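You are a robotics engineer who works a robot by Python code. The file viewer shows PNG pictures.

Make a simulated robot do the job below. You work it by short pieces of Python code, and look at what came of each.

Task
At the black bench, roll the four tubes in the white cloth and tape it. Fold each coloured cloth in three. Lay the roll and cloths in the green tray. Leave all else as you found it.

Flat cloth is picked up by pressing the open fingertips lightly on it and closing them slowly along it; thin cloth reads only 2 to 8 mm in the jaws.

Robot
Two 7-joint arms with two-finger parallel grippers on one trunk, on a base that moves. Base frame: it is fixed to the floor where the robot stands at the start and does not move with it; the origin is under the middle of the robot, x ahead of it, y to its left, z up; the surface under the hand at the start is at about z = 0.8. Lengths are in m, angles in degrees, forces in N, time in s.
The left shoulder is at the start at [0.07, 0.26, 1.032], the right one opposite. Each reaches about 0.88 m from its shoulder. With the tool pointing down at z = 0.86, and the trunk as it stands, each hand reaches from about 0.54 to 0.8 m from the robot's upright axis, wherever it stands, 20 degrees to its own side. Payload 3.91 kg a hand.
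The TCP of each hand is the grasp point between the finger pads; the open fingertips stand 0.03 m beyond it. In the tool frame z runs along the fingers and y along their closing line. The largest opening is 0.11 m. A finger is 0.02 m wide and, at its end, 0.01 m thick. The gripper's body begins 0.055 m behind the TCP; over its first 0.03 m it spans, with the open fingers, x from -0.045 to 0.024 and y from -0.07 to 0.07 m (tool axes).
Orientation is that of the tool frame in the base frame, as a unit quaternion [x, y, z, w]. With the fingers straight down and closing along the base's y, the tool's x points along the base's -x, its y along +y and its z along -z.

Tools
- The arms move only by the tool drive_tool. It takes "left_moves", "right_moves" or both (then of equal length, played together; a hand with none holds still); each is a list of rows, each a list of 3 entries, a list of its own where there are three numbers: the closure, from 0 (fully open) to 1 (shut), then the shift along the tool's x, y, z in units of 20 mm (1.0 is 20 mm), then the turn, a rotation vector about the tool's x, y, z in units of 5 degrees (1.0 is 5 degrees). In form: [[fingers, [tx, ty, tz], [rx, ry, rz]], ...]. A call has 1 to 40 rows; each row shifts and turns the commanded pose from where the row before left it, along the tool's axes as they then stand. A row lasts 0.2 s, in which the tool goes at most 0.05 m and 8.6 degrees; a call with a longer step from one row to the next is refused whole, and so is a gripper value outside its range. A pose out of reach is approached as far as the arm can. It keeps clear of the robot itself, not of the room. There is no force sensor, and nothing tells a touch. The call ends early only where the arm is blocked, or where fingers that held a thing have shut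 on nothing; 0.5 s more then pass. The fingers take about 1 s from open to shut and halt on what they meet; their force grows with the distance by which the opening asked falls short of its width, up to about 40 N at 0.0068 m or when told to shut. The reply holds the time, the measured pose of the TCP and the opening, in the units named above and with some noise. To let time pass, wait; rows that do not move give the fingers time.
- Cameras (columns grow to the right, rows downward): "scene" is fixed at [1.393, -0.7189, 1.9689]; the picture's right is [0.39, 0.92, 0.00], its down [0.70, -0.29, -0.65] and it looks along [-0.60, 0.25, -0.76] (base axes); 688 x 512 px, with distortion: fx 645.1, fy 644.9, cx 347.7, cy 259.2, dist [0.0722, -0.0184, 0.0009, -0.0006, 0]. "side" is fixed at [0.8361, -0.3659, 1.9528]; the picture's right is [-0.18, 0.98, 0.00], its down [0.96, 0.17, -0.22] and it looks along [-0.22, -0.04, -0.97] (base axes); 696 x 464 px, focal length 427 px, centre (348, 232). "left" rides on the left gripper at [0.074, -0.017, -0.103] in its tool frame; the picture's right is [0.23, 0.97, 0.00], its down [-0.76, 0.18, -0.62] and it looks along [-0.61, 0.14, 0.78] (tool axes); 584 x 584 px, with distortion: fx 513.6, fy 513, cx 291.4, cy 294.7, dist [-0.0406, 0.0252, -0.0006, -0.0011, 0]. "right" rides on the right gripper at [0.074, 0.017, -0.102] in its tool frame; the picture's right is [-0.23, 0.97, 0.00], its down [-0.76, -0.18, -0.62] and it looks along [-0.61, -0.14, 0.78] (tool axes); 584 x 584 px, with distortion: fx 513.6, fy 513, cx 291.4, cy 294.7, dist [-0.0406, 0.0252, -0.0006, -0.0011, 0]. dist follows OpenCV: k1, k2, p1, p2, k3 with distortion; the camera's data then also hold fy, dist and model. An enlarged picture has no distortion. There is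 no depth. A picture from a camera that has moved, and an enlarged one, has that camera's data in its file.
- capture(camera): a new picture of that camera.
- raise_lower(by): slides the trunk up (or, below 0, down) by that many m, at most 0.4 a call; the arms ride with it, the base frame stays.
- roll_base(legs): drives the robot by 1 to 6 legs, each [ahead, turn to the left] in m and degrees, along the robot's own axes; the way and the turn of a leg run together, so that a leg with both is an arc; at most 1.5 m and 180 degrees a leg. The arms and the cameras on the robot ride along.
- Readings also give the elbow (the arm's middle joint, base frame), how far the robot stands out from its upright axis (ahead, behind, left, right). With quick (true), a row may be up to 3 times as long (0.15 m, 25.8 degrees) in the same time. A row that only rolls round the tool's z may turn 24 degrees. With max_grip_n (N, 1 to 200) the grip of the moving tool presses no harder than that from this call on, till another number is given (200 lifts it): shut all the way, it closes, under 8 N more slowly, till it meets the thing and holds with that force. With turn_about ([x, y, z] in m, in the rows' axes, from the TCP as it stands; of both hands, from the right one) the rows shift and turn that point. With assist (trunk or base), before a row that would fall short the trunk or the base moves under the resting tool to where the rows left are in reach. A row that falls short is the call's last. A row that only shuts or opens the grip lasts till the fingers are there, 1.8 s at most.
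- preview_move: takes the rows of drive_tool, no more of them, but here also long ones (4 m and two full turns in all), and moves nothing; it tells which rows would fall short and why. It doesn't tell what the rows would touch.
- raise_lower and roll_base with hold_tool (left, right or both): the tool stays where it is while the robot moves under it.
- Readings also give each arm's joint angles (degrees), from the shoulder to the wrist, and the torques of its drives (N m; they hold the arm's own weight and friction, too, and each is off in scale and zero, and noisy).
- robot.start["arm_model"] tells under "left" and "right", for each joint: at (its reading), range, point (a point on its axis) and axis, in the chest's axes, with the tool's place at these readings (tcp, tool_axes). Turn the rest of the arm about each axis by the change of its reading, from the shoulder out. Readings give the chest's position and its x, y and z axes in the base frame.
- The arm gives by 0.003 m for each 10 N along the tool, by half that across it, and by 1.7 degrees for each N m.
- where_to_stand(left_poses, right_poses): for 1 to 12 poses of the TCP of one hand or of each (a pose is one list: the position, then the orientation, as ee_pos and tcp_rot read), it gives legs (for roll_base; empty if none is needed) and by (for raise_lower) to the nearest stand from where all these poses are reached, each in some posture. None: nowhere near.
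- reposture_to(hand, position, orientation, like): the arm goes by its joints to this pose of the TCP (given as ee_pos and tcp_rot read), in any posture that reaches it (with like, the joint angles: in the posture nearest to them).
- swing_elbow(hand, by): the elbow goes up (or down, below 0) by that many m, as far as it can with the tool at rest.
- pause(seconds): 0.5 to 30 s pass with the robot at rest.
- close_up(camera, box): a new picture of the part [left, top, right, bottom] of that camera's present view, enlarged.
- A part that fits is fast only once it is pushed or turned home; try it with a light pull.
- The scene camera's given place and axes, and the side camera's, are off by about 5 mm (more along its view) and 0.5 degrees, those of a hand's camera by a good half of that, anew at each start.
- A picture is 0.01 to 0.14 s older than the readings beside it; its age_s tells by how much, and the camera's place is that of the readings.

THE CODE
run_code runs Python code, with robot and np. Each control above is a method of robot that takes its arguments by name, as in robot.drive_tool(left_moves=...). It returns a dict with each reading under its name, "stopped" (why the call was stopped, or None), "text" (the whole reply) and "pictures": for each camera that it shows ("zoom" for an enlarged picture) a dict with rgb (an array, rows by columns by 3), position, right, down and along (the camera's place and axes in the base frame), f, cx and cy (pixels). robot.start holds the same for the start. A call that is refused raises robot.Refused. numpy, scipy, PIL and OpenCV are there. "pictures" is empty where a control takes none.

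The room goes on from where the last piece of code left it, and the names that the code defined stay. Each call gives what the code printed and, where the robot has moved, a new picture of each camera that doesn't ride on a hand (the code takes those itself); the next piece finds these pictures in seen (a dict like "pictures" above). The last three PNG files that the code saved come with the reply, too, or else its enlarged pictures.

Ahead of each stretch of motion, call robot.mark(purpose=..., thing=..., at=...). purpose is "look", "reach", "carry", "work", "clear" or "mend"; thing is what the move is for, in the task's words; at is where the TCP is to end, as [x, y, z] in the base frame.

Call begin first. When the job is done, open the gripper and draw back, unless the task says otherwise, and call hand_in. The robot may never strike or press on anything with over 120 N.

Request:
begin()

```text
The code runs in /workdir/runs/start0.
clock: 0.0
left_ee_pos: [0.6159, 0.1193, 1.0575]
left_tcp_rot: [0.0, 1.0, 0.0, 0.001]
left_opening: 0.1098
left_joint angles: [130.7, -10.2, -145.2, 45.4, -83.0, 70.1, 128.2]
left_joint torques: [26.18, 3.48, -2.15, -4.11, -0.32, 0.12, -0.31]
left_elbow: [0.366, 0.176, 1.254]
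right_ee_pos: [0.4942, -0.4154, 1.0458]
right_tcp_rot: [0.0, 1.0, -0.001, -0.002]
right_opening: 0.1098
right_joint angles: [154.3, -0.8, 145.3, 98.4, 28.1, 57.4, 172.4]
right_joint torques: [14.8, -3.04, -2.35, -6.74, 0.02, 0.14, -0.04]
right_elbow: [0.257, -0.273, 1.363]
trunk travel left (down, up): [-0.542, 0.398]
robot x, y, heading: [0.0005, 0.0025, 0.1]
stands out: [0.67, 0.28, 0.33, 0.48]
chest position: [0.0002, -0.0001, 1.0323]
chest axes: [[1.0, 0.0, -0.0002], [0.0, 1.0, 0.0001], [0.0002, -0.0001, 1.0]]
at 0 s; pictures: scene, side
```

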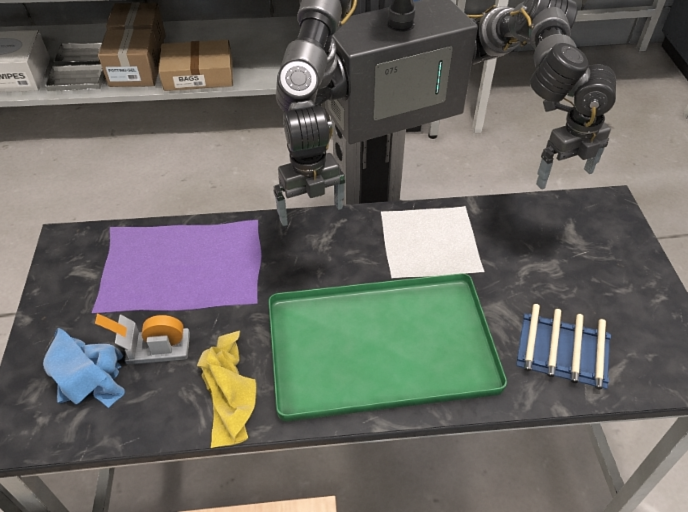

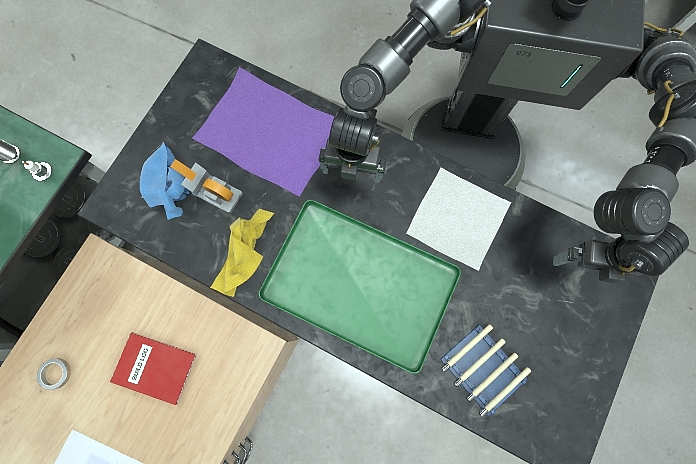

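```python
print(robot.start.keys())
print(robot.start['text'] if 'text' in robot.start else '')
for k,v in robot.start['pictures'].items():
    print(k, {a:(b if a!='rgb' else b.shape) for a,b in v.items()})
print(robot.start['arm_model'])
from PIL import Image
def cu(cam, box, name):
    r=robot.close_up(camera=cam, box=box)
    p=r['pictures']['zoom']
    Image.fromarray(p['rgb']).save(name)
    return p
z1=cu('scene',[20,280,270,460],'z1.png')
z2=cu('side',[120,120,300,310],'z2.png')
z3=cu('scene',[480,270,660,410],'z3.png')
print({a:(b if a!='rgb' else b.shape) for a,b in z1.items()})
```

```text
dict_keys(['stopped', 'text', 'clock', 'left_ee_pos', 'left_tcp_rot', 'left_opening', 'left_joint angles', 'left_joint torques', 'left_elbow', 'right_ee_pos', 'right_tcp_rot', 'right_opening', 'right_joint angles', 'right_joint torques', 'right_elbow', 'trunk travel left (down, up)', 'robot x, y, heading', 'stands out', 'chest position', 'chest axes', 'pictures', 'arm_model'])
clock: 0.0
left_ee_pos: [0.6159, 0.1193, 1.0575]
left_tcp_rot: [0.0, 1.0, 0.0, 0.001]
left_opening: 0.1098
left_joint angles: [130.7, -10.2, -145.2, 45.4, -83.0, 70.1, 128.2]
left_joint torques: [26.18, 3.48, -2.15, -4.11, -0.32, 0.12, -0.31]
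left_elbow: [0.366, 0.176, 1.254]
right_ee_pos: [0.4942, -0.4154, 1.0458]
right_tcp_rot: [0.0, 1.0, -0.001, -0.002]
right_opening: 0.1098
right_joint angles: [154.3, -0.8, 145.3, 98.4, 28.1, 57.4, 172.4]
right_joint torques: [14.8, -3.04, -2.35, -6.74, 0.02, 0.14, -0.04]
right_elbow: [0.257, -0.273, 1.363]
trunk travel left (down, up): [-0.542, 0.398]
robot x, y, heading: [0.0005, 0.0025, 0.1]
stands out: [0.67, 0.28, 0.33, 0.48]
chest position: [0.0002, -0.0001, 1.0323]
chest axes: [[1.0, 0.0, -0.0002], [0.0, 1.0, 0.0001], [0.0002, -0.0001, 1.0]]
scene {'position': array([ 1.393 , -0.7189,  1.9689]), 'right': array([0.3858, 0.9226, 0.    ]), 'down': array([ 0.7029, -0.294 , -0.6477]), 'along': array([-0.5975,  0.2499, -0.7619]), 'f': 645.1, 'cx': 347.7, 'cy': 259.2, 'fy': 644.9, 'dist': array([ 0.0722, -0.0184,  0.0009, -0.0006,  0.    ]), 'model': 'radial', 'age_s': 0.099, 'rgb': (512, 688, 3)}
right {'position': array([ 0.4201, -0.3986,  1.1482]), 'right': array([ 0.2279,  0.9737, -0.0029]), 'down': array([ 0.7629, -0.1767,  0.6219]), 'along': array([ 0.605 , -0.1438, -0.7832]), 'f': 513.6, 'cx': 291.4, 'cy': 294.7, 'fy': 513.0, 'dist': array([-0.0406,  0.0252, -0.0006, -0.0011,  0.    ]), 'model': 'radial', 'age_s': 0.032, 'rgb': (584, 584, 3)}
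left {'position': array([0.5414, 0.1021, 1.1598]), 'right': array([-0.2276,  0.9737, -0.0017]), 'down': array([0.7605, 0.1788, 0.6242]), 'along': array([ 0.608 ,  0.1407, -0.7813]), 'f': 513.6, 'cx': 291.4, 'cy': 294.7, 'fy': 513.0, 'dist': array([-0.0406,  0.0252, -0.0006, -0.0011,  0.    ]), 'model': 'radial', 'age_s': 0.026, 'rgb': (584, 584, 3)}
side {'position': array([ 0.8361, -0.3659,  1.9528]), 'right': array([-0.1761,  0.9844,  0.    ]), 'down': array([ 0.9594,  0.1716, -0.2239]), 'along': array([-0.2204, -0.0394, -0.9746]), 'f': 427.1, 'cx': 348.0, 'cy': 232.0, 'age_s': 0.063, 'rgb': (464, 696, 3)}
{'left': {'at': [130.73, -10.2, -145.21, 45.43, -83.04, 70.13, 128.23], 'range': [[-66.0, 170.0], [-23.0, 147.0], [-147.0, 147.0], [2.0, 144.0], [-84.0, 84.0], [-115.0, 115.0], [-172.0, 172.0]], 'point': [[0.0698, 0.1879, 0.0001], [0.0698, 0.2603, 0.0001], [0.1545, 0.2402, 0.073], [0.3662, 0.1759, 0.2218], [0.5701, 0.0625, 0.2418], [0.6152, 0.1198, 0.2155], [0.6153, 0.1197, 0.1605]], 'axis': [[0.0, -1.0, 0.0001], [-0.6526, 0.0001, 0.7577], [-0.7457, 0.177, -0.6423], [0.4825, 0.8083, -0.3375], [-0.2088, -0.268, -0.9405], [-0.7859, 0.6183, -0.0018], [-0.0014, 0.001, 1.0]], 'slides': [False, False, False, False, False, False, False], 'tcp': [0.6155, 0.1196, 0.0255], 'tool_axes': [[-1.0, -0.0006, -0.0014], [-0.0006, 1.0, -0.001], [0.0014, -0.001, -1.0]]}, 'right': {'at': [154.32, -0.75, 145.28, 98.36, 28.06, 57.36, 172.42], 'range': [[-66.0, 170.0], [-23.0, 147.0], [-147.0, 147.0], [2.0, 144.0], [-84.0, 84.0], [-115.0, 115.0], [-172.0, 172.0]], 'point': [[0.0698, -0.1877, 0.0001], [0.0698, -0.26, 0.0001], [0.119, -0.2585, 0.1024], [0.2568, -0.2727, 0.3303], [0.4297, -0.4061, 0.2458], [0.4943, -0.4148, 0.2038], [0.4941, -0.4149, 0.1488]], 'axis': [[0.0, -1.0, 0.0001], [0.9013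, -0.0001, -0.4332], [0.4331, 0.0132, 0.9012], [0.5087, 0.8219, -0.2565], [0.5367, -0.0697, 0.8409], [0.1322, 0.9912, -0.0022], [-0.0025, -0.0019, -1.0]], 'slides': [False, False, False, False, False, False, False], 'tcp': [0.4938, -0.4151, 0.0138], 'tool_axes': [[-1.0, 0.0004, 0.0025], [0.0004, 1.0, -0.0019], [-0.0025, -0.0019, -1.0]]}}
{'position': array([ 1.393 , -0.7189,  1.9689]), 'right': array([0.3858, 0.9226, 0.    ]), 'down': array([ 0.7029, -0.294 , -0.6477]), 'along': array([-0.5975,  0.2499, -0.7619]), 'f': 1811.9, 'cx': 904.2, 'cy': -53.5, 'age_s': 0.099, 'rgb': (510, 688, 3)}
at 0 s; pictures: z1.png, z2.png, z3.png
```

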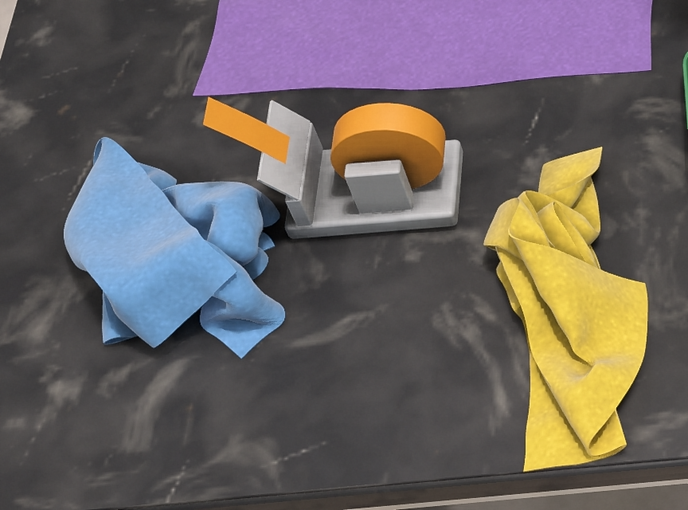

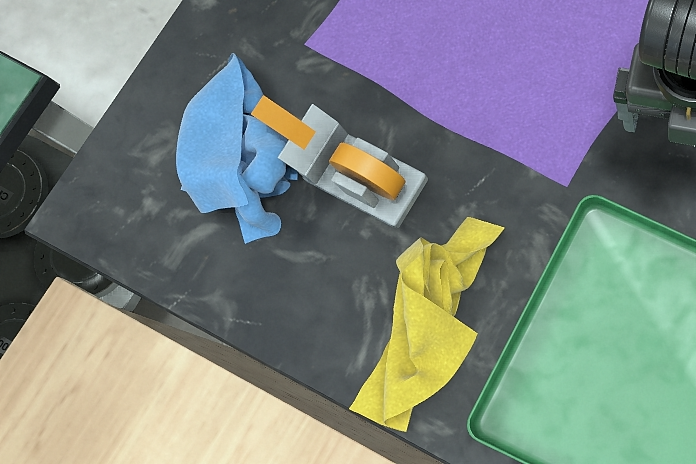

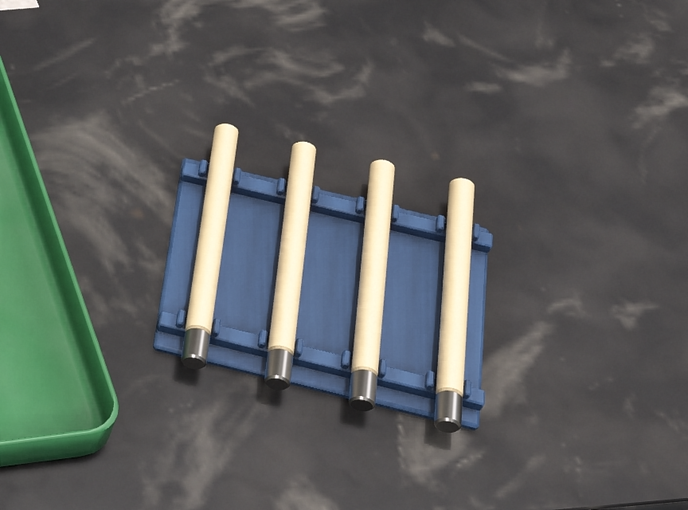

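```python
import cv2
from scipy.spatial.transform import Rotation as Rot
np.set_printoptions(precision=4, suppress=True)
def proj(p, P):
    P=np.atleast_2d(np.array(P,float))
    d=P-np.array(p['position'])
    x=d@p['right']; y=d@p['down']; z=d@p['along']
    x=x/z; y=y/z
    if 'dist' in p and p['dist'] is not None:
        k1,k2,p1,p2,k3=p['dist']
        r2=x*x+y*y
        c=1+k1*r2+k2*r2**2+k3*r2**3
        x,y=x*c+2*p1*x*y+p2*(r2+2*x*x), y*c+p1*(r2+2*y*y)+2*p2*x*y
    uv=np.stack([p['f']*x+p['cx'], p.get('fy',p['f'])*y+p['cy']],1)
    uv[z<=0]=-1e4
    return uv
def ray(p,u,v):
    if 'dist' in p and p['dist'] is not None:
        K=np.array([[p['f'],0,p['cx']],[0,p.get('fy',p['f']),p['cy']],[0,0,1]])
        x,y=cv2.undistortPoints(np.array([[[u,v]]],float),K,np.array(p['dist'])).ravel()
    else:
        x=(u-p['cx'])/p['f']; y=(v-p['cy'])/p['f']
    d=np.array(p['along'])+x*np.array(p['right'])+y*np.array(p['down'])
    return np.array(p['position']), d/np.linalg.norm(d)
def onz(p,u,v,z=0.8):
    o,d=ray(p,u,v); return o+d*(z-o[2])/d[2]
def tri(*obs):
    A=np.zeros((3,3)); b=np.zeros(3); R=[]
    for p,u,v in obs:
        o,d=ray(p,u,v); M=np.eye(3)-np.outer(d,d); A+=M; b+=M@o; R.append((o,M))
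    X=np.linalg.solve(A,b)
    return X,[round(float(np.linalg.norm(M@(X-o))),4) for o,M in R]
def ortho(p,x0,x1,y0,y1,z=0.8,res=0.002,grid=0.1):
    # image: columns = +y to the left (robot's view: up = +x, right = -y)
    xs=np.arange(x1,x0,-res); ys=np.arange(y1,y0,-res)
    X,Y=np.meshgrid(xs,ys,indexing='ij')
    uv=proj(p,np.stack([X.ravel(),Y.ravel(),np.full(X.size,z)],1)).astype(np.float32)
    im=cv2.remap(p['rgb'],uv[:,0].reshape(X.shape),uv[:,1].reshape(X.shape),cv2.INTER_CUBIC)
    im=np.ascontiguousarray(im)
    if grid:
        ov=im.copy()
        for gx in np.arange(np.ceil(x0/grid)*grid,x1,grid):
            r=int(round((x1-gx)/res)); cv2.line(ov,(0,r),(im.shape[1],r),(255,0,0),1); cv2.putText(im,'%.2f'%gx,(2,r-2),0,0.4,(255,255,0),1);cv2.putText(ov,'%.2f'%gx,(2,r-2),0,0.4,(255,255,0),1)
        for gy in np.arange(np.ceil(y0/grid)*grid,y1,grid):
            c=int(round((y1-gy)/res)); cv2.line(ov,(c,0),(c,im.shape[0]),(255,0,0),1); cv2.putText(im,'%.2f'%gy,(c+2,12),0,0.4,(255,255,0),1);cv2.putText(ov,'%.2f'%gy,(c+2,12),0,0.4,(255,255,0),1)
        im=cv2.addWeighted(im,0.65,ov,0.35,0)
    return im
def save(im,n): Image.fromarray(im).save(n)
S=robot.start['pictures']
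save(np.hstack([S['left']['rgb'],S['right']['rgb']]),'h.png')
save(ortho(S['scene'],-0.1,1.3,-1.3,0.7),'o1.png')
save(ortho(S['side'],-0.1,1.3,-1.3,0.7),'o2.png')
```

```text
at 0 s; pictures: h.png, o1.png, o2.png
```

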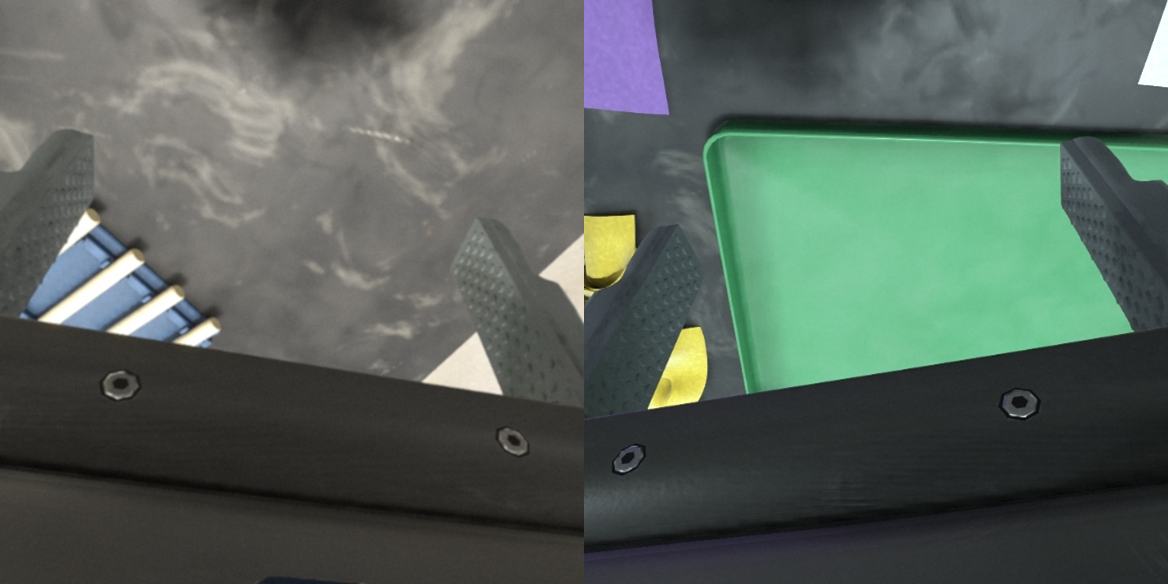

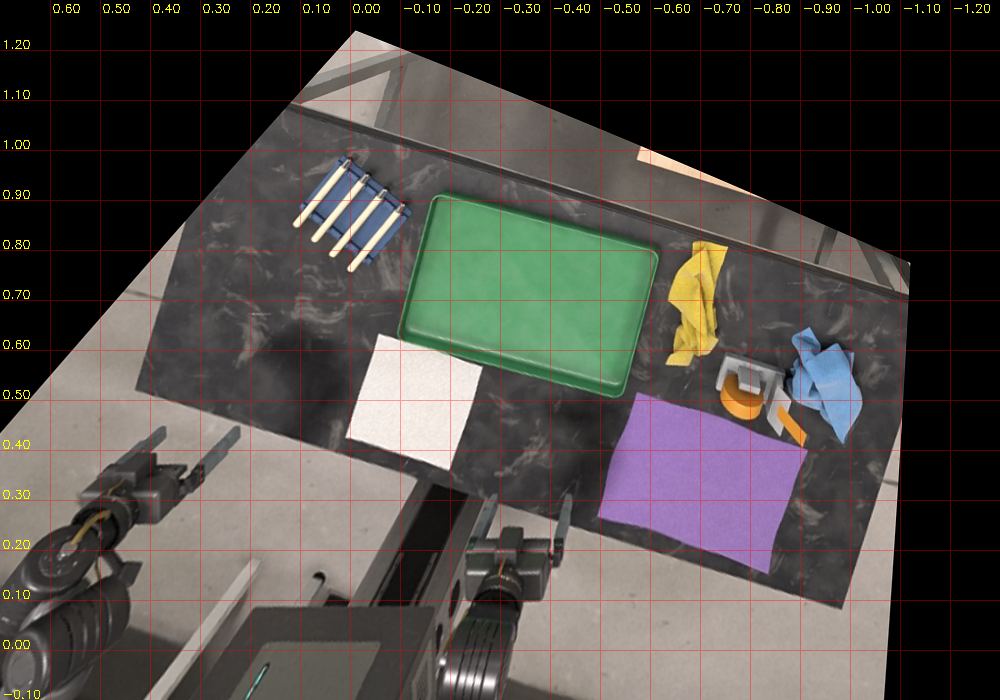

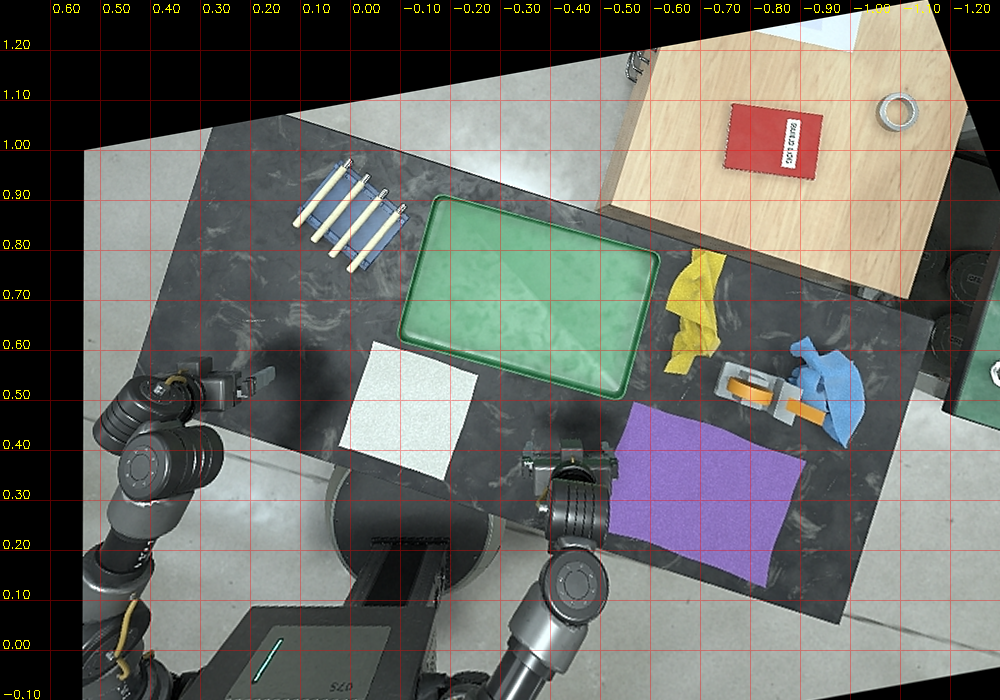

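```python
zA=cu('scene',[360,180,510,300],'z1.png')
zB=cu('side',[385,150,535,290],'z2.png')
zC=cu('side',[420,305,550,425],'z3.png')
zD=z3
```

```text
at 0 s; pictures: z1.png, z2.png, z3.png
```

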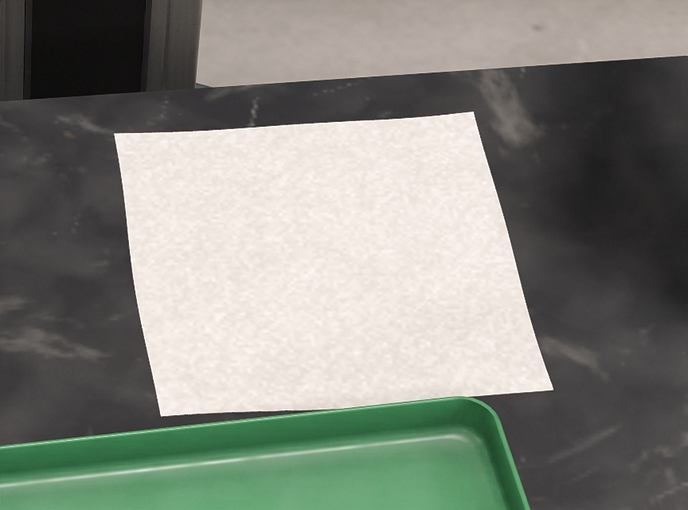

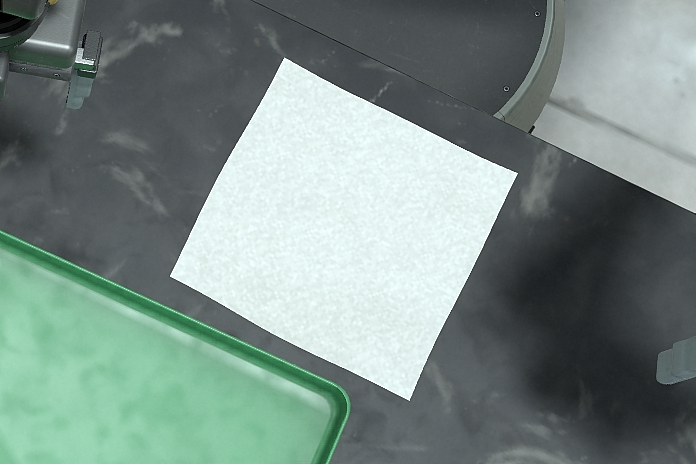

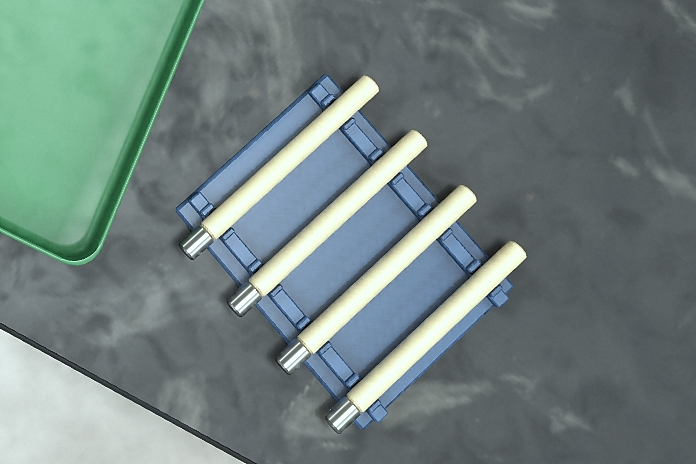

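```python
zE=cu('scene',[85,295,200,380],'z1.png')
zF=cu('side',[130,135,250,225],'z2.png')
zG=cu('side',[185,195,305,305],'z3.png')
```

```text
at 0 s; pictures: z1.png, z2.png, z3.png
```

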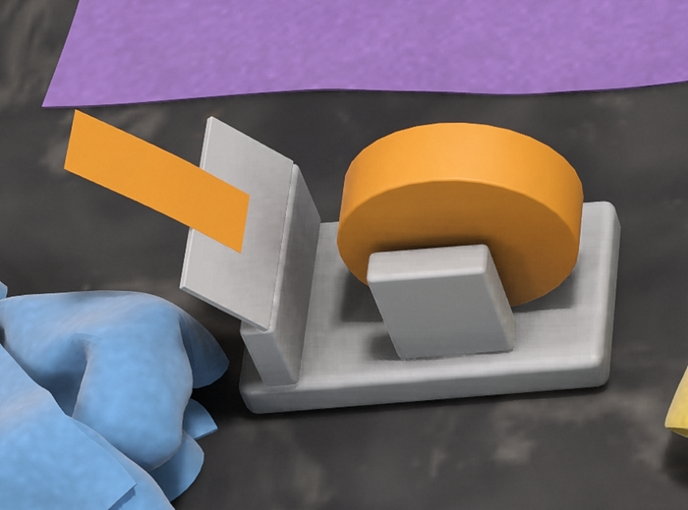

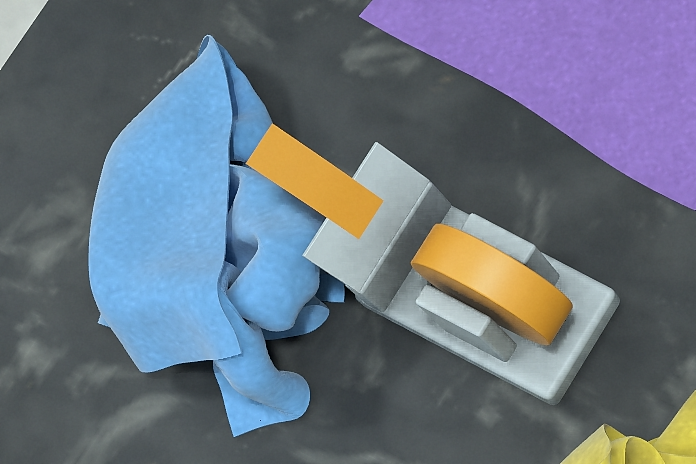

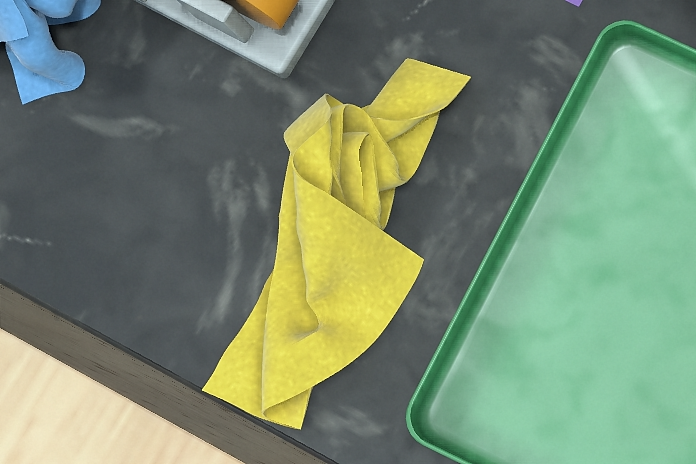

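```python
W=[]
for a,b in [((114,133),(285,58)),((473,112),(518,173)),((553,390),(410,401)),((161,416),(170,276))]:
    X,e=tri((zA,*a),(zB,*b)); W.append(X); print('white',X,e)
print([np.linalg.norm(W[i]-W[(i+1)%4]) for i in range(4)])
print('white corner with right hand', tri((zA,161,416),(zB,170,276),(S['right'],1138-584,84)))
print('purple corner', tri((z1,651,70),(z2,567,186),(S['right'],668-584,114)), tri((z1,651,70),(z2,567,186)))
print('purple', tri((zE,42,106),(zF,359,16)))
for a,b in [((76,110),(273,123)),((64,168),(246,163)),((241,254),(360,238)),((249,195),(384,202))]:
    print('tape',*tri((zE,*a),(zF,*b)))
for a,b in [((209,117),(376,142)),((181,287),(303,255)),((269,329),(369,283)),((294,163),(429,181))]:
    print('plate',*tri((zE,*a),(zF,*b)))
for a,b,c,d in [((227,129),(370,83),(194,361),(189,251)),((304,147),(418,137),(278,383),(236,308)),((383,165),(467,193),(362,403),(285,365)),((462,183),(517,249),(448,425),(335,424))]:
    A,e=tri((zD,*a),(zC,*b)); B,e2=tri((zD,*c),(zC,*d)); print('tube',A,e,B,e2,np.linalg.norm(A-B))
print('yellow', tri((z1,602,147),(zG,471,77),(S['right'],635-584,215)), tri((z1,602,147),(zG,471,77)))
```

```text
white [ 0.3219 -0.1765  0.7548] [0.0004, 0.0004]
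white [0.3926 0.0386 0.7554] [0.0014, 0.0014]
white [ 0.6126 -0.0355  0.7646] [0.0011, 0.0011]
white [ 0.5413 -0.249   0.762 ] [0.0004, 0.0004]
[np.float64(0.22645399300025187), np.float64(0.23236222653546773), np.float64(0.22509185498769466), np.float64(0.23124279722452828)]
white corner with right hand (array([ 0.5552, -0.2537,  0.7905]), [0.0071, 0.0069, 0.005])
purple corner (array([ 0.5024, -0.569 ,  0.788 ]), [0.0054, 0.0086, 0.0043]) (array([ 0.4875, -0.5696,  0.7619]), [0.0024, 0.0024])
purple (array([ 0.3664, -0.9238,  0.7625]), [0.0036, 0.0036])
tape [ 0.4829 -0.8913  0.8921] [0.0032, 0.0032]
tape [ 0.5069 -0.8985  0.8934] [0.0031, 0.0031]
tape [ 0.5189 -0.8571  0.8338] [0.0031, 0.0031]
tape [ 0.497  -0.8493  0.8358] [0.0026, 0.0026]
plate [ 0.47   -0.8548  0.8514] [0.0031, 0.0031]
plate [ 0.5384 -0.8762  0.852 ] [0.0031, 0.0031]
plate [ 0.5361 -0.8564  0.8099] [0.0029, 0.0029]
plate [ 0.4768 -0.8341  0.8208] [0.0033, 0.0033]
tube [0.7603 0.0043 0.7946] [0.0001, 0.0001] [ 0.8913 -0.1034  0.7922] [0.0003, 0.0003] 0.16959743236008357
tube [0.7903 0.0398 0.7951] [0.0002, 0.0002] [ 0.9219 -0.0678  0.7926] [0.0, 0.0] 0.17009498228930417
tube [0.821  0.0752 0.7969] [0.0002, 0.0002] [ 0.9516 -0.0321  0.7939] [0.0001, 0.0001] 0.16897591496713243
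tube [0.851  0.1106 0.798 ] [0.0004, 0.0004] [0.9819 0.0041 0.7941] [0.0003, 0.0003] 0.16880218335541977
yellow (array([ 0.5664, -0.6273,  0.7977]), [0.0053, 0.0082, 0.0042]) (array([ 0.5536, -0.6295,  0.7732]), [0.0022, 0.0022])
at 0 s; pictures: none, as the robot has not moved
```

```python
import time, os
print(os.cpu_count())
zs=cu('scene',[260,150,375,235],'z1.png')   # right gripper fingers
zs2=cu('scene',[515,115,630,200],'z2.png')
zs3=cu('side',[530,215,630,290],'z3.png')
def fing(r,side):
    p=np.array(r[side+'_ee_pos']); R=Rot.from_quat(r[side+'_tcp_rot']).as_matrix(); o=r[side+'_opening']/2
    return np.array([p+R@np.array([sx*0.01,sy*(o+t),0.03]) for sy in(-1,1) for sx,t in((-1,0),(1,0),(1,0.01),(-1,0.01))])
for z,side,n in((zs,'right','z1.png'),(zs2,'left','z2.png'),(zs3,'left','z3.png')):
    im=z['rgb'].copy()
    for u,v in proj(z,fing(robot.start,side)): cv2.circle(im,(int(round(u)),int(round(v))),2,(255,0,0),-1)
    save(im,n); print(proj(z,fing(robot.start,side)).round(1))
```

```text
2
[[191.5 417.6]
 [172.1 378.8]
 [144.6 386.8]
 [163.8 425.7]
 [488.9 330.3]
 [467.3 293. ]
 [493.6 285.3]
 [515.4 322.5]]
[[213.3 409.8]
 [181.2 374.4]
 [157.4 381.8]
 [189.3 417.3]
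 [470.6 329.2]
 [436.9 295.1]
 [459.7 288. ]
 [493.5 322. ]]
[[219.8 330.5]
 [223.6 275.3]
 [195.2 270.4]
 [191.3 325.6]
 [534.1 385.3]
 [536.4 329.5]
 [565.  334.5]
 [562.9 390.3]]
at 0 s; pictures: z1.png, z2.png, z3.png
```

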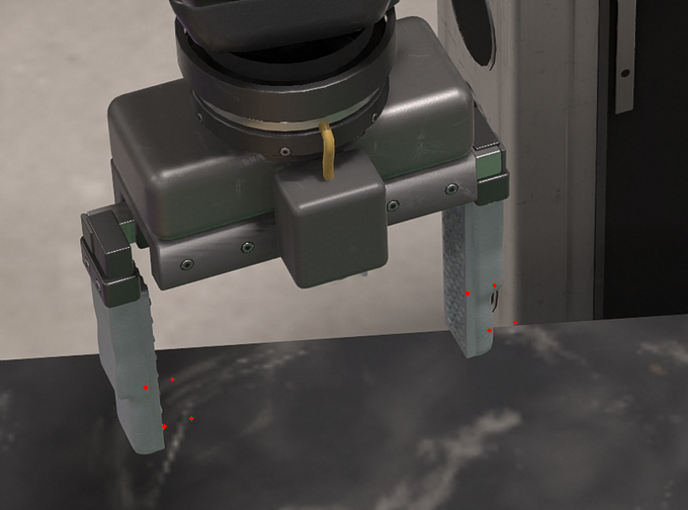

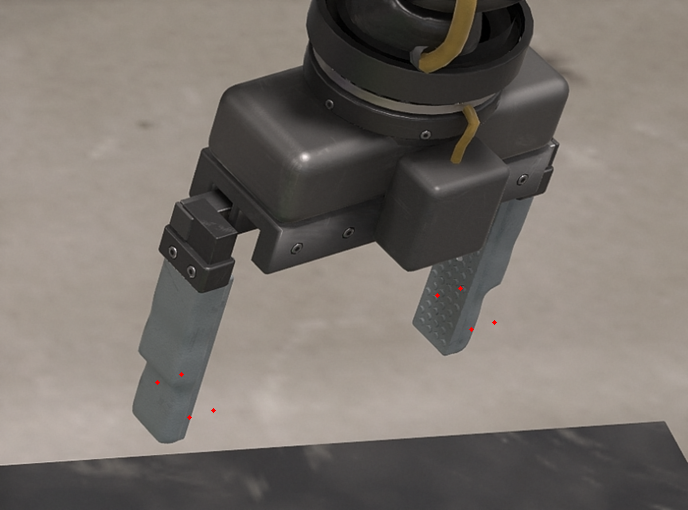

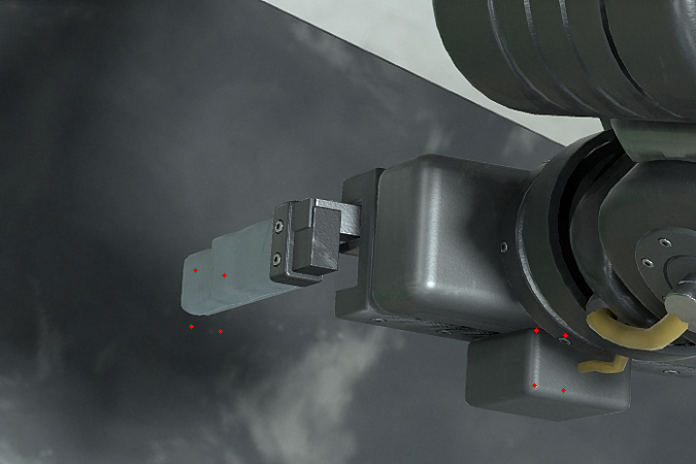

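```python
def cuq(cam,box):
    return robot.close_up(camera=cam, box=[int(round(b)) for b in box])['pictures']['zoom']
tiles={'scene':[], 'side':[]}
for x in (0,160,320,458):
    for y in (170,300):
        tiles['scene'].append(cuq('scene',[x,y,x+230,y+171]))
for x in (70,260,450):
    for y in (30,170,300):
        tiles['side'].append(cuq('side',[x,y,x+240,y+160]))
def mosaic(ps,x0,x1,y0,y1,z,res):
    xs=np.arange(x1,x0,-res); ys=np.arange(y1,y0,-res)
    X,Y=np.meshgrid(xs,ys,indexing='ij'); P=np.stack([X.ravel(),Y.ravel(),np.full(X.size,z)],1)
    out=np.zeros(X.shape+(3,),np.uint8); best=np.zeros(X.shape)
    for p in ps:
        uv=proj(p,P).astype(np.float32); h,w=p['rgb'].shape[:2]
        m=np.minimum(np.minimum(uv[:,0],w-1-uv[:,0]),np.minimum(uv[:,1],h-1-uv[:,1])).reshape(X.shape)
        im=cv2.remap(p['rgb'],uv[:,0].reshape(X.shape),uv[:,1].reshape(X.shape),cv2.INTER_CUBIC)
        s=m>best; out[s]=im[s]; best[s]=m[s]
    return out,best>0
BX=(0.0,1.2,-1.2,0.5); Z0=0.78; RES=0.001
M={}
for k in ('scene','side'): M[k]=mosaic(tiles[k],*BX,Z0,RES)
for k in ('left','right'): M[k]=mosaic([S[k]],*BX,Z0,RES)
save(np.vstack([np.hstack([M['scene'][0][::2,::2],M['side'][0][::2,::2]]),np.hstack([M['left'][0][::2,::2],M['right'][0][::2,::2]])]),'o1.png')
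```

```text
at 0 s; pictures: o1.png
```

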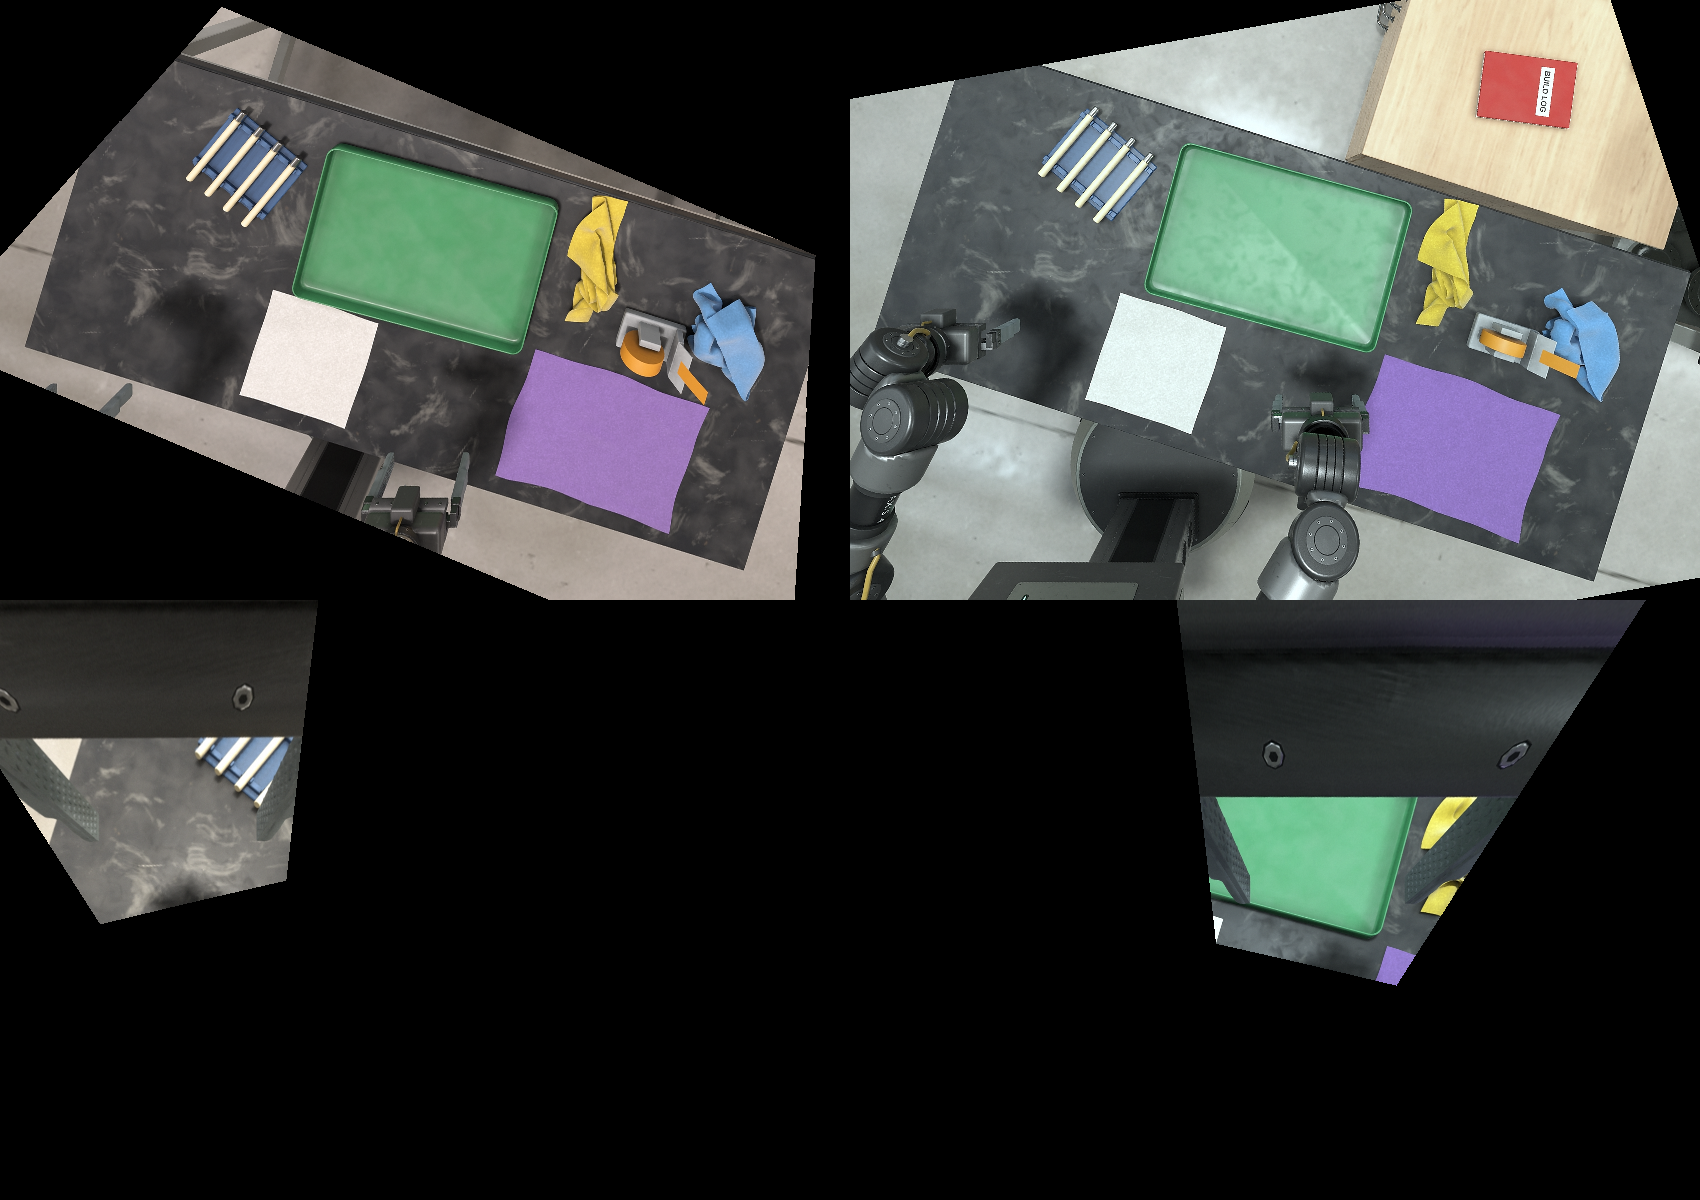

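```python
from scipy.optimize import least_squares
def prep(im):
    g=cv2.cvtColor(im,cv2.COLOR_RGB2GRAY).astype(np.float32); g=np.log(g+10)
    return cv2.GaussianBlur(g,(0,0),1.0)-cv2.GaussianBlur(g,(0,0),8)
def benchmask(im,valid):
    hsv=cv2.cvtColor(cv2.GaussianBlur(im,(0,0),1),cv2.COLOR_RGB2HSV)
    return valid&(hsv[...,1]<70)
def match(A,mA,B,mB,half=24,srch=45,step=24,thr=0.7):
    a=prep(A); b=prep(B); out=[]
    H,Wd=a.shape
    for r in range(half+srch,H-half-srch,step):
        for c in range(half+srch,Wd-half-srch,step):
            if not mA[r-half:r+half+1,c-half:c+half+1].all() or not mB[r,c]: continue
            t=a[r-half:r+half+1,c-half:c+half+1]
            if t.std()<0.018: continue
            gy,gx=np.gradient(t); ev=np.linalg.eigvalsh(np.array([[np.sum(gx*gx),np.sum(gx*gy)],[np.sum(gx*gy),np.sum(gy*gy)]]))
            if ev[0]/ev[1]<0.2: continue
            s=cv2.matchTemplate(b[r-half-srch:r+half+srch+1,c-half-srch:c+half+srch+1],t,cv2.TM_CCOEFF_NORMED)
            _,mx,_,(j,i)=cv2.minMaxLoc(s)
            if mx<thr or min(i,j)==0 or max(i,j)==2*srch: continue
            di=0.5*(s[i-1,j]-s[i+1,j])/(s[i-1,j]-2*s[i,j]+s[i+1,j]); dj=0.5*(s[i,j-1]-s[i,j+1])/(s[i,j-1]-2*s[i,j]+s[i,j+1])
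            out.append((r,c,r+i+di-srch,c+j+dj-srch,mx))
    return np.array(out).reshape(-1,5)
def rc2P(r,c,bx=BX,z=Z0,res=RES): return np.stack([bx[1]-r*res,bx[3]-c*res,np.full(len(r),z)],1)
xs=np.arange(BX[1],BX[0],-RES); ys=np.arange(BX[3],BX[2],-RES); GX,GY=np.meshgrid(xs,ys,indexing='ij')
th=np.radians(-18); GU=GX*np.cos(th)+GY*np.sin(th); GV=-GX*np.sin(th)+GY*np.cos(th)
onb=(GU>0.37)&(GU<0.97)&(GV>-0.9)&(GV<0.55)
mk={k:benchmask(*M[k])&onb for k in M}
pairs={}
for a,b in (('side','scene'),('left','scene'),('left','side'),('right','scene'),('right','side')):
    m=match(M[a][0],mk[a],M[b][0],mk[b],half=24 if a!='right' else 16,step=24 if a=='side' else 12,thr=0.7)
    pairs[a,b]=m; print(a,b,len(m), np.median(m[:,2:4]-m[:,:2],0) if len(m) else None)
```

```text
side scene 277 [-6.5607  4.6345]
left scene 345 [10.1707  2.7974]
left side 359 [14.1686 -3.3773]
right scene 17 [ 6.9823 -3.2563]
right side 44 [16.3933 -0.7649]
at 0 s; pictures: none, as the robot has not moved
```

```python
def camname(p):
    return p.get('_cam')
def apply(p,d):
    q=dict(p); R=np.stack([p['right'],p['down'],p['along']],1)
    R2=R@Rot.from_rotvec(d[:3]).as_matrix()
    q['position']=np.array(p['position'])+R@d[3:6]; q['right'],q['down'],q['along']=R2.T
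    return q
def dirs(p,P):  # camera-frame directions of nominal plane points
    R=np.stack([p['right'],p['down'],p['along']],1); d=(P-p['position'])@R; return d/d[:,2:3]
def hit(p,D,z):
    R=np.stack([p['right'],p['down'],p['along']],1); w=D@R.T; return p['position']+w*((z-p['position'][2])/w[:,2:3])
OBS=[]
for (a,b),m in pairs.items():
    OBS.append((a,S[a],dirs(S[a],rc2P(m[:,0],m[:,1])),b,S[b],dirs(S[b],rc2P(m[:,2],m[:,3]))))
fr=fing(robot.start,'right'); fl=fing(robot.start,'left')
FO=[('scene',zs,fr[[0,3,4,7]],np.array([(165,449),(136,456),(468,359),(494,351)])),
    ('scene',zs2,fl[[0,3,4,7]],np.array([(184,441),(159,448),(445,357),(467,349)])),
    ('side',zs3,fl[[2,3]],np.array([(184,257),(180,313)]))]
names=['scene','side','left','right']
def solve(OBS,FO,x0=None,extra=None):
    def unpack(x): return {n:x[6*i:6*i+6] for i,n in enumerate(names)},x[24]
    def res(x):
        D,z=unpack(x); out=[]
        for a,pa,da,b,pb,db in OBS:
            e=(hit(apply(pa,D[a]),da,z)-hit(apply(pb,D[b]),db,z))[:,:2]/0.0006
            e=e/np.sqrt(1+(e**2).sum(1,keepdims=True)/4)   # robust
            out.append(e.ravel()*min(1,np.sqrt(60/len(da))))
        for a,p,P,uv in FO: out.append(((proj(apply(p,D[a]),P)-uv)/4).ravel())
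        for n in names:
            s=1 if n in('scene','side') else 0.55
            out.append(D[n]/(s*np.array([0.006,0.006,0.006,0.004,0.004,0.007])))
        if extra: out.append(extra(D,z))
        return np.concatenate(out)
    if x0 is None:
        x0=np.zeros(25); x0[24]=0.78
        def res0(x):
            D,z=unpack(x); out=[]
            for a,pa,da,b,pb,db in OBS: out.append(((hit(apply(pa,D[a]),da,z)-hit(apply(pb,D[b]),db,z))[:,:2]/0.003).ravel())
            for n in names: out.append(D[n]/0.005)
            return np.concatenate(out)
        x0=least_squares(res0,x0,loss='soft_l1',x_scale=0.005).x
    r=least_squares(res,x0,x_scale=0.005)
    cov=np.linalg.inv(r.jac.T@r.jac); D,z=unpack(r.x)
    for n in names: print(n,np.degrees(D[n][:3]).round(2),(D[n][3:]*1000).round(1))
    print('z',z,'+-',np.sqrt(cov[24,24]))
    for a,pa,da,b,pb,db in OBS:
        e=np.linalg.norm((hit(apply(pa,D[a]),da,z)-hit(apply(pb,D[b]),db,z)),axis=1); print(a,b,len(e),np.median(e).round(4),end='; ')
    for a,p,P,uv in FO: print((proj(apply(p,D[a]),P)-uv).round(1).tolist())
    return r.x,D,z
XC,CAL,ZT=solve(OBS,FO)
```

```text
scene [0.45 0.15 0.16] [ 4.5  0.1 -0.5]
side [-0.33  0.02 -0.2 ] [ 2.7  0.9 -0.3]
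left [0.   0.12 0.15] [ 2.2  2.1 -0.3]
right [-0.1   0.07 -0.12] [ 3.5  0.1 -0.6]
z 0.7984013558536407 +- 0.0013738743970442653
side scene 277 0.0003; left scene 345 0.0005; left side 359 0.0003; right scene 17 0.0007; right side 44 0.0004; [[3.2, -0.1], [4.4, 1.1], [-2.5, 1.9], [-2.1, 2.1]]
[[3.2, -3.1], [4.3, -2.6], [-1.5, -0.2], [-0.6, 0.6]]
[[1.0, 0.0], [0.8, -0.9]]
at 0 s; pictures: none, as the robot has not moved
```

```python
def C(p,name): 
    q=apply(p,CAL[name]); q['_cam']=name; return q
def cap(name): return C(robot.capture(camera=name)['pictures'][name],name)
def zoom(name,box): return C(cuq(name,box),name)
cs=C(S['scene'],'scene'); cd=C(S['side'],'side')
Ts=[C(t,'scene') for t in tiles['scene']]; Td=[C(t,'side') for t in tiles['side']]
for nm,p,uv in (('near-right',cs,(43,224)),('near-left',cs,(626,185)),('near-right side',cd,(198,39)),('far-right side',cd,(79,214))):
    print(nm,onz(p,*uv,ZT))
a=onz(cs,43,224,ZT); b=onz(cs,626,185,ZT); d=b-a
TH=np.arctan2(d[1],d[0])-np.pi/2; print(np.degrees(TH),np.linalg.norm(d))
RB=Rot.from_rotvec([0,0,TH]).as_matrix()
def B2W(p): return (RB@np.array(p,float).T).T
def W2B(p): return (RB.T@np.array(p,float).T).T
def inB(p):
    q=dict(p)
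    for k in('position','right','down','along'): q[k]=W2B(p[k])
    return q
def gridon(im,x1,y1,res,grid=0.05):
    im=np.ascontiguousarray(im); ov=im.copy(); H,Wd=im.shape[:2]
    x0=x1-H*res; y0=y1-Wd*res
    T=[]
    for gx in np.arange(np.ceil(x0/grid)*grid,x1,grid):
        r=int(round((x1-gx)/res)); cv2.line(ov,(0,r),(Wd,r),(255,0,0),1); T.append(('%.2f'%gx,(2,r-2)))
    for gy in np.arange(np.ceil(y0/grid)*grid,y1,grid):
        c=int(round((y1-gy)/res)); cv2.line(ov,(c,0),(c,H),(255,0,0),1); T.append(('%.2f'%gy,(c+2,12)))
    im=cv2.addWeighted(im,0.7,ov,0.3,0)
    for t,o in T: cv2.putText(im,t,o,0,0.38,(255,255,0),1,cv2.LINE_AA)
    return im
def topB(ps,u0,u1,v0,v1,z=None,res=0.001,grid=0.05):
    im,_=mosaic([inB(p) for p in ps],u0,u1,v0,v1,ZT if z is None else z,res)
    return gridon(im,u1,v1,res,grid) if grid else im
save(topB(Ts,0.3,1.0,-0.95,0.6),'o1.png'); save(topB(Td,0.3,1.0,-0.95,0.6),'o2.png')
print(W2B(a),W2B(b))
```

```text
near-right [ 0.0635 -0.9711  0.7984]
near-left [0.5105 0.453  0.7984]
near-right side [ 0.0659 -0.9718  0.7984]
far-right side [ 0.6665 -1.1568  0.7984]
-17.424631486297322 1.4926348734219754
[ 0.3514 -0.9076  0.7984] [0.3514 0.5851 0.7984]
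at 0 s; pictures: o1.png, o2.png
```

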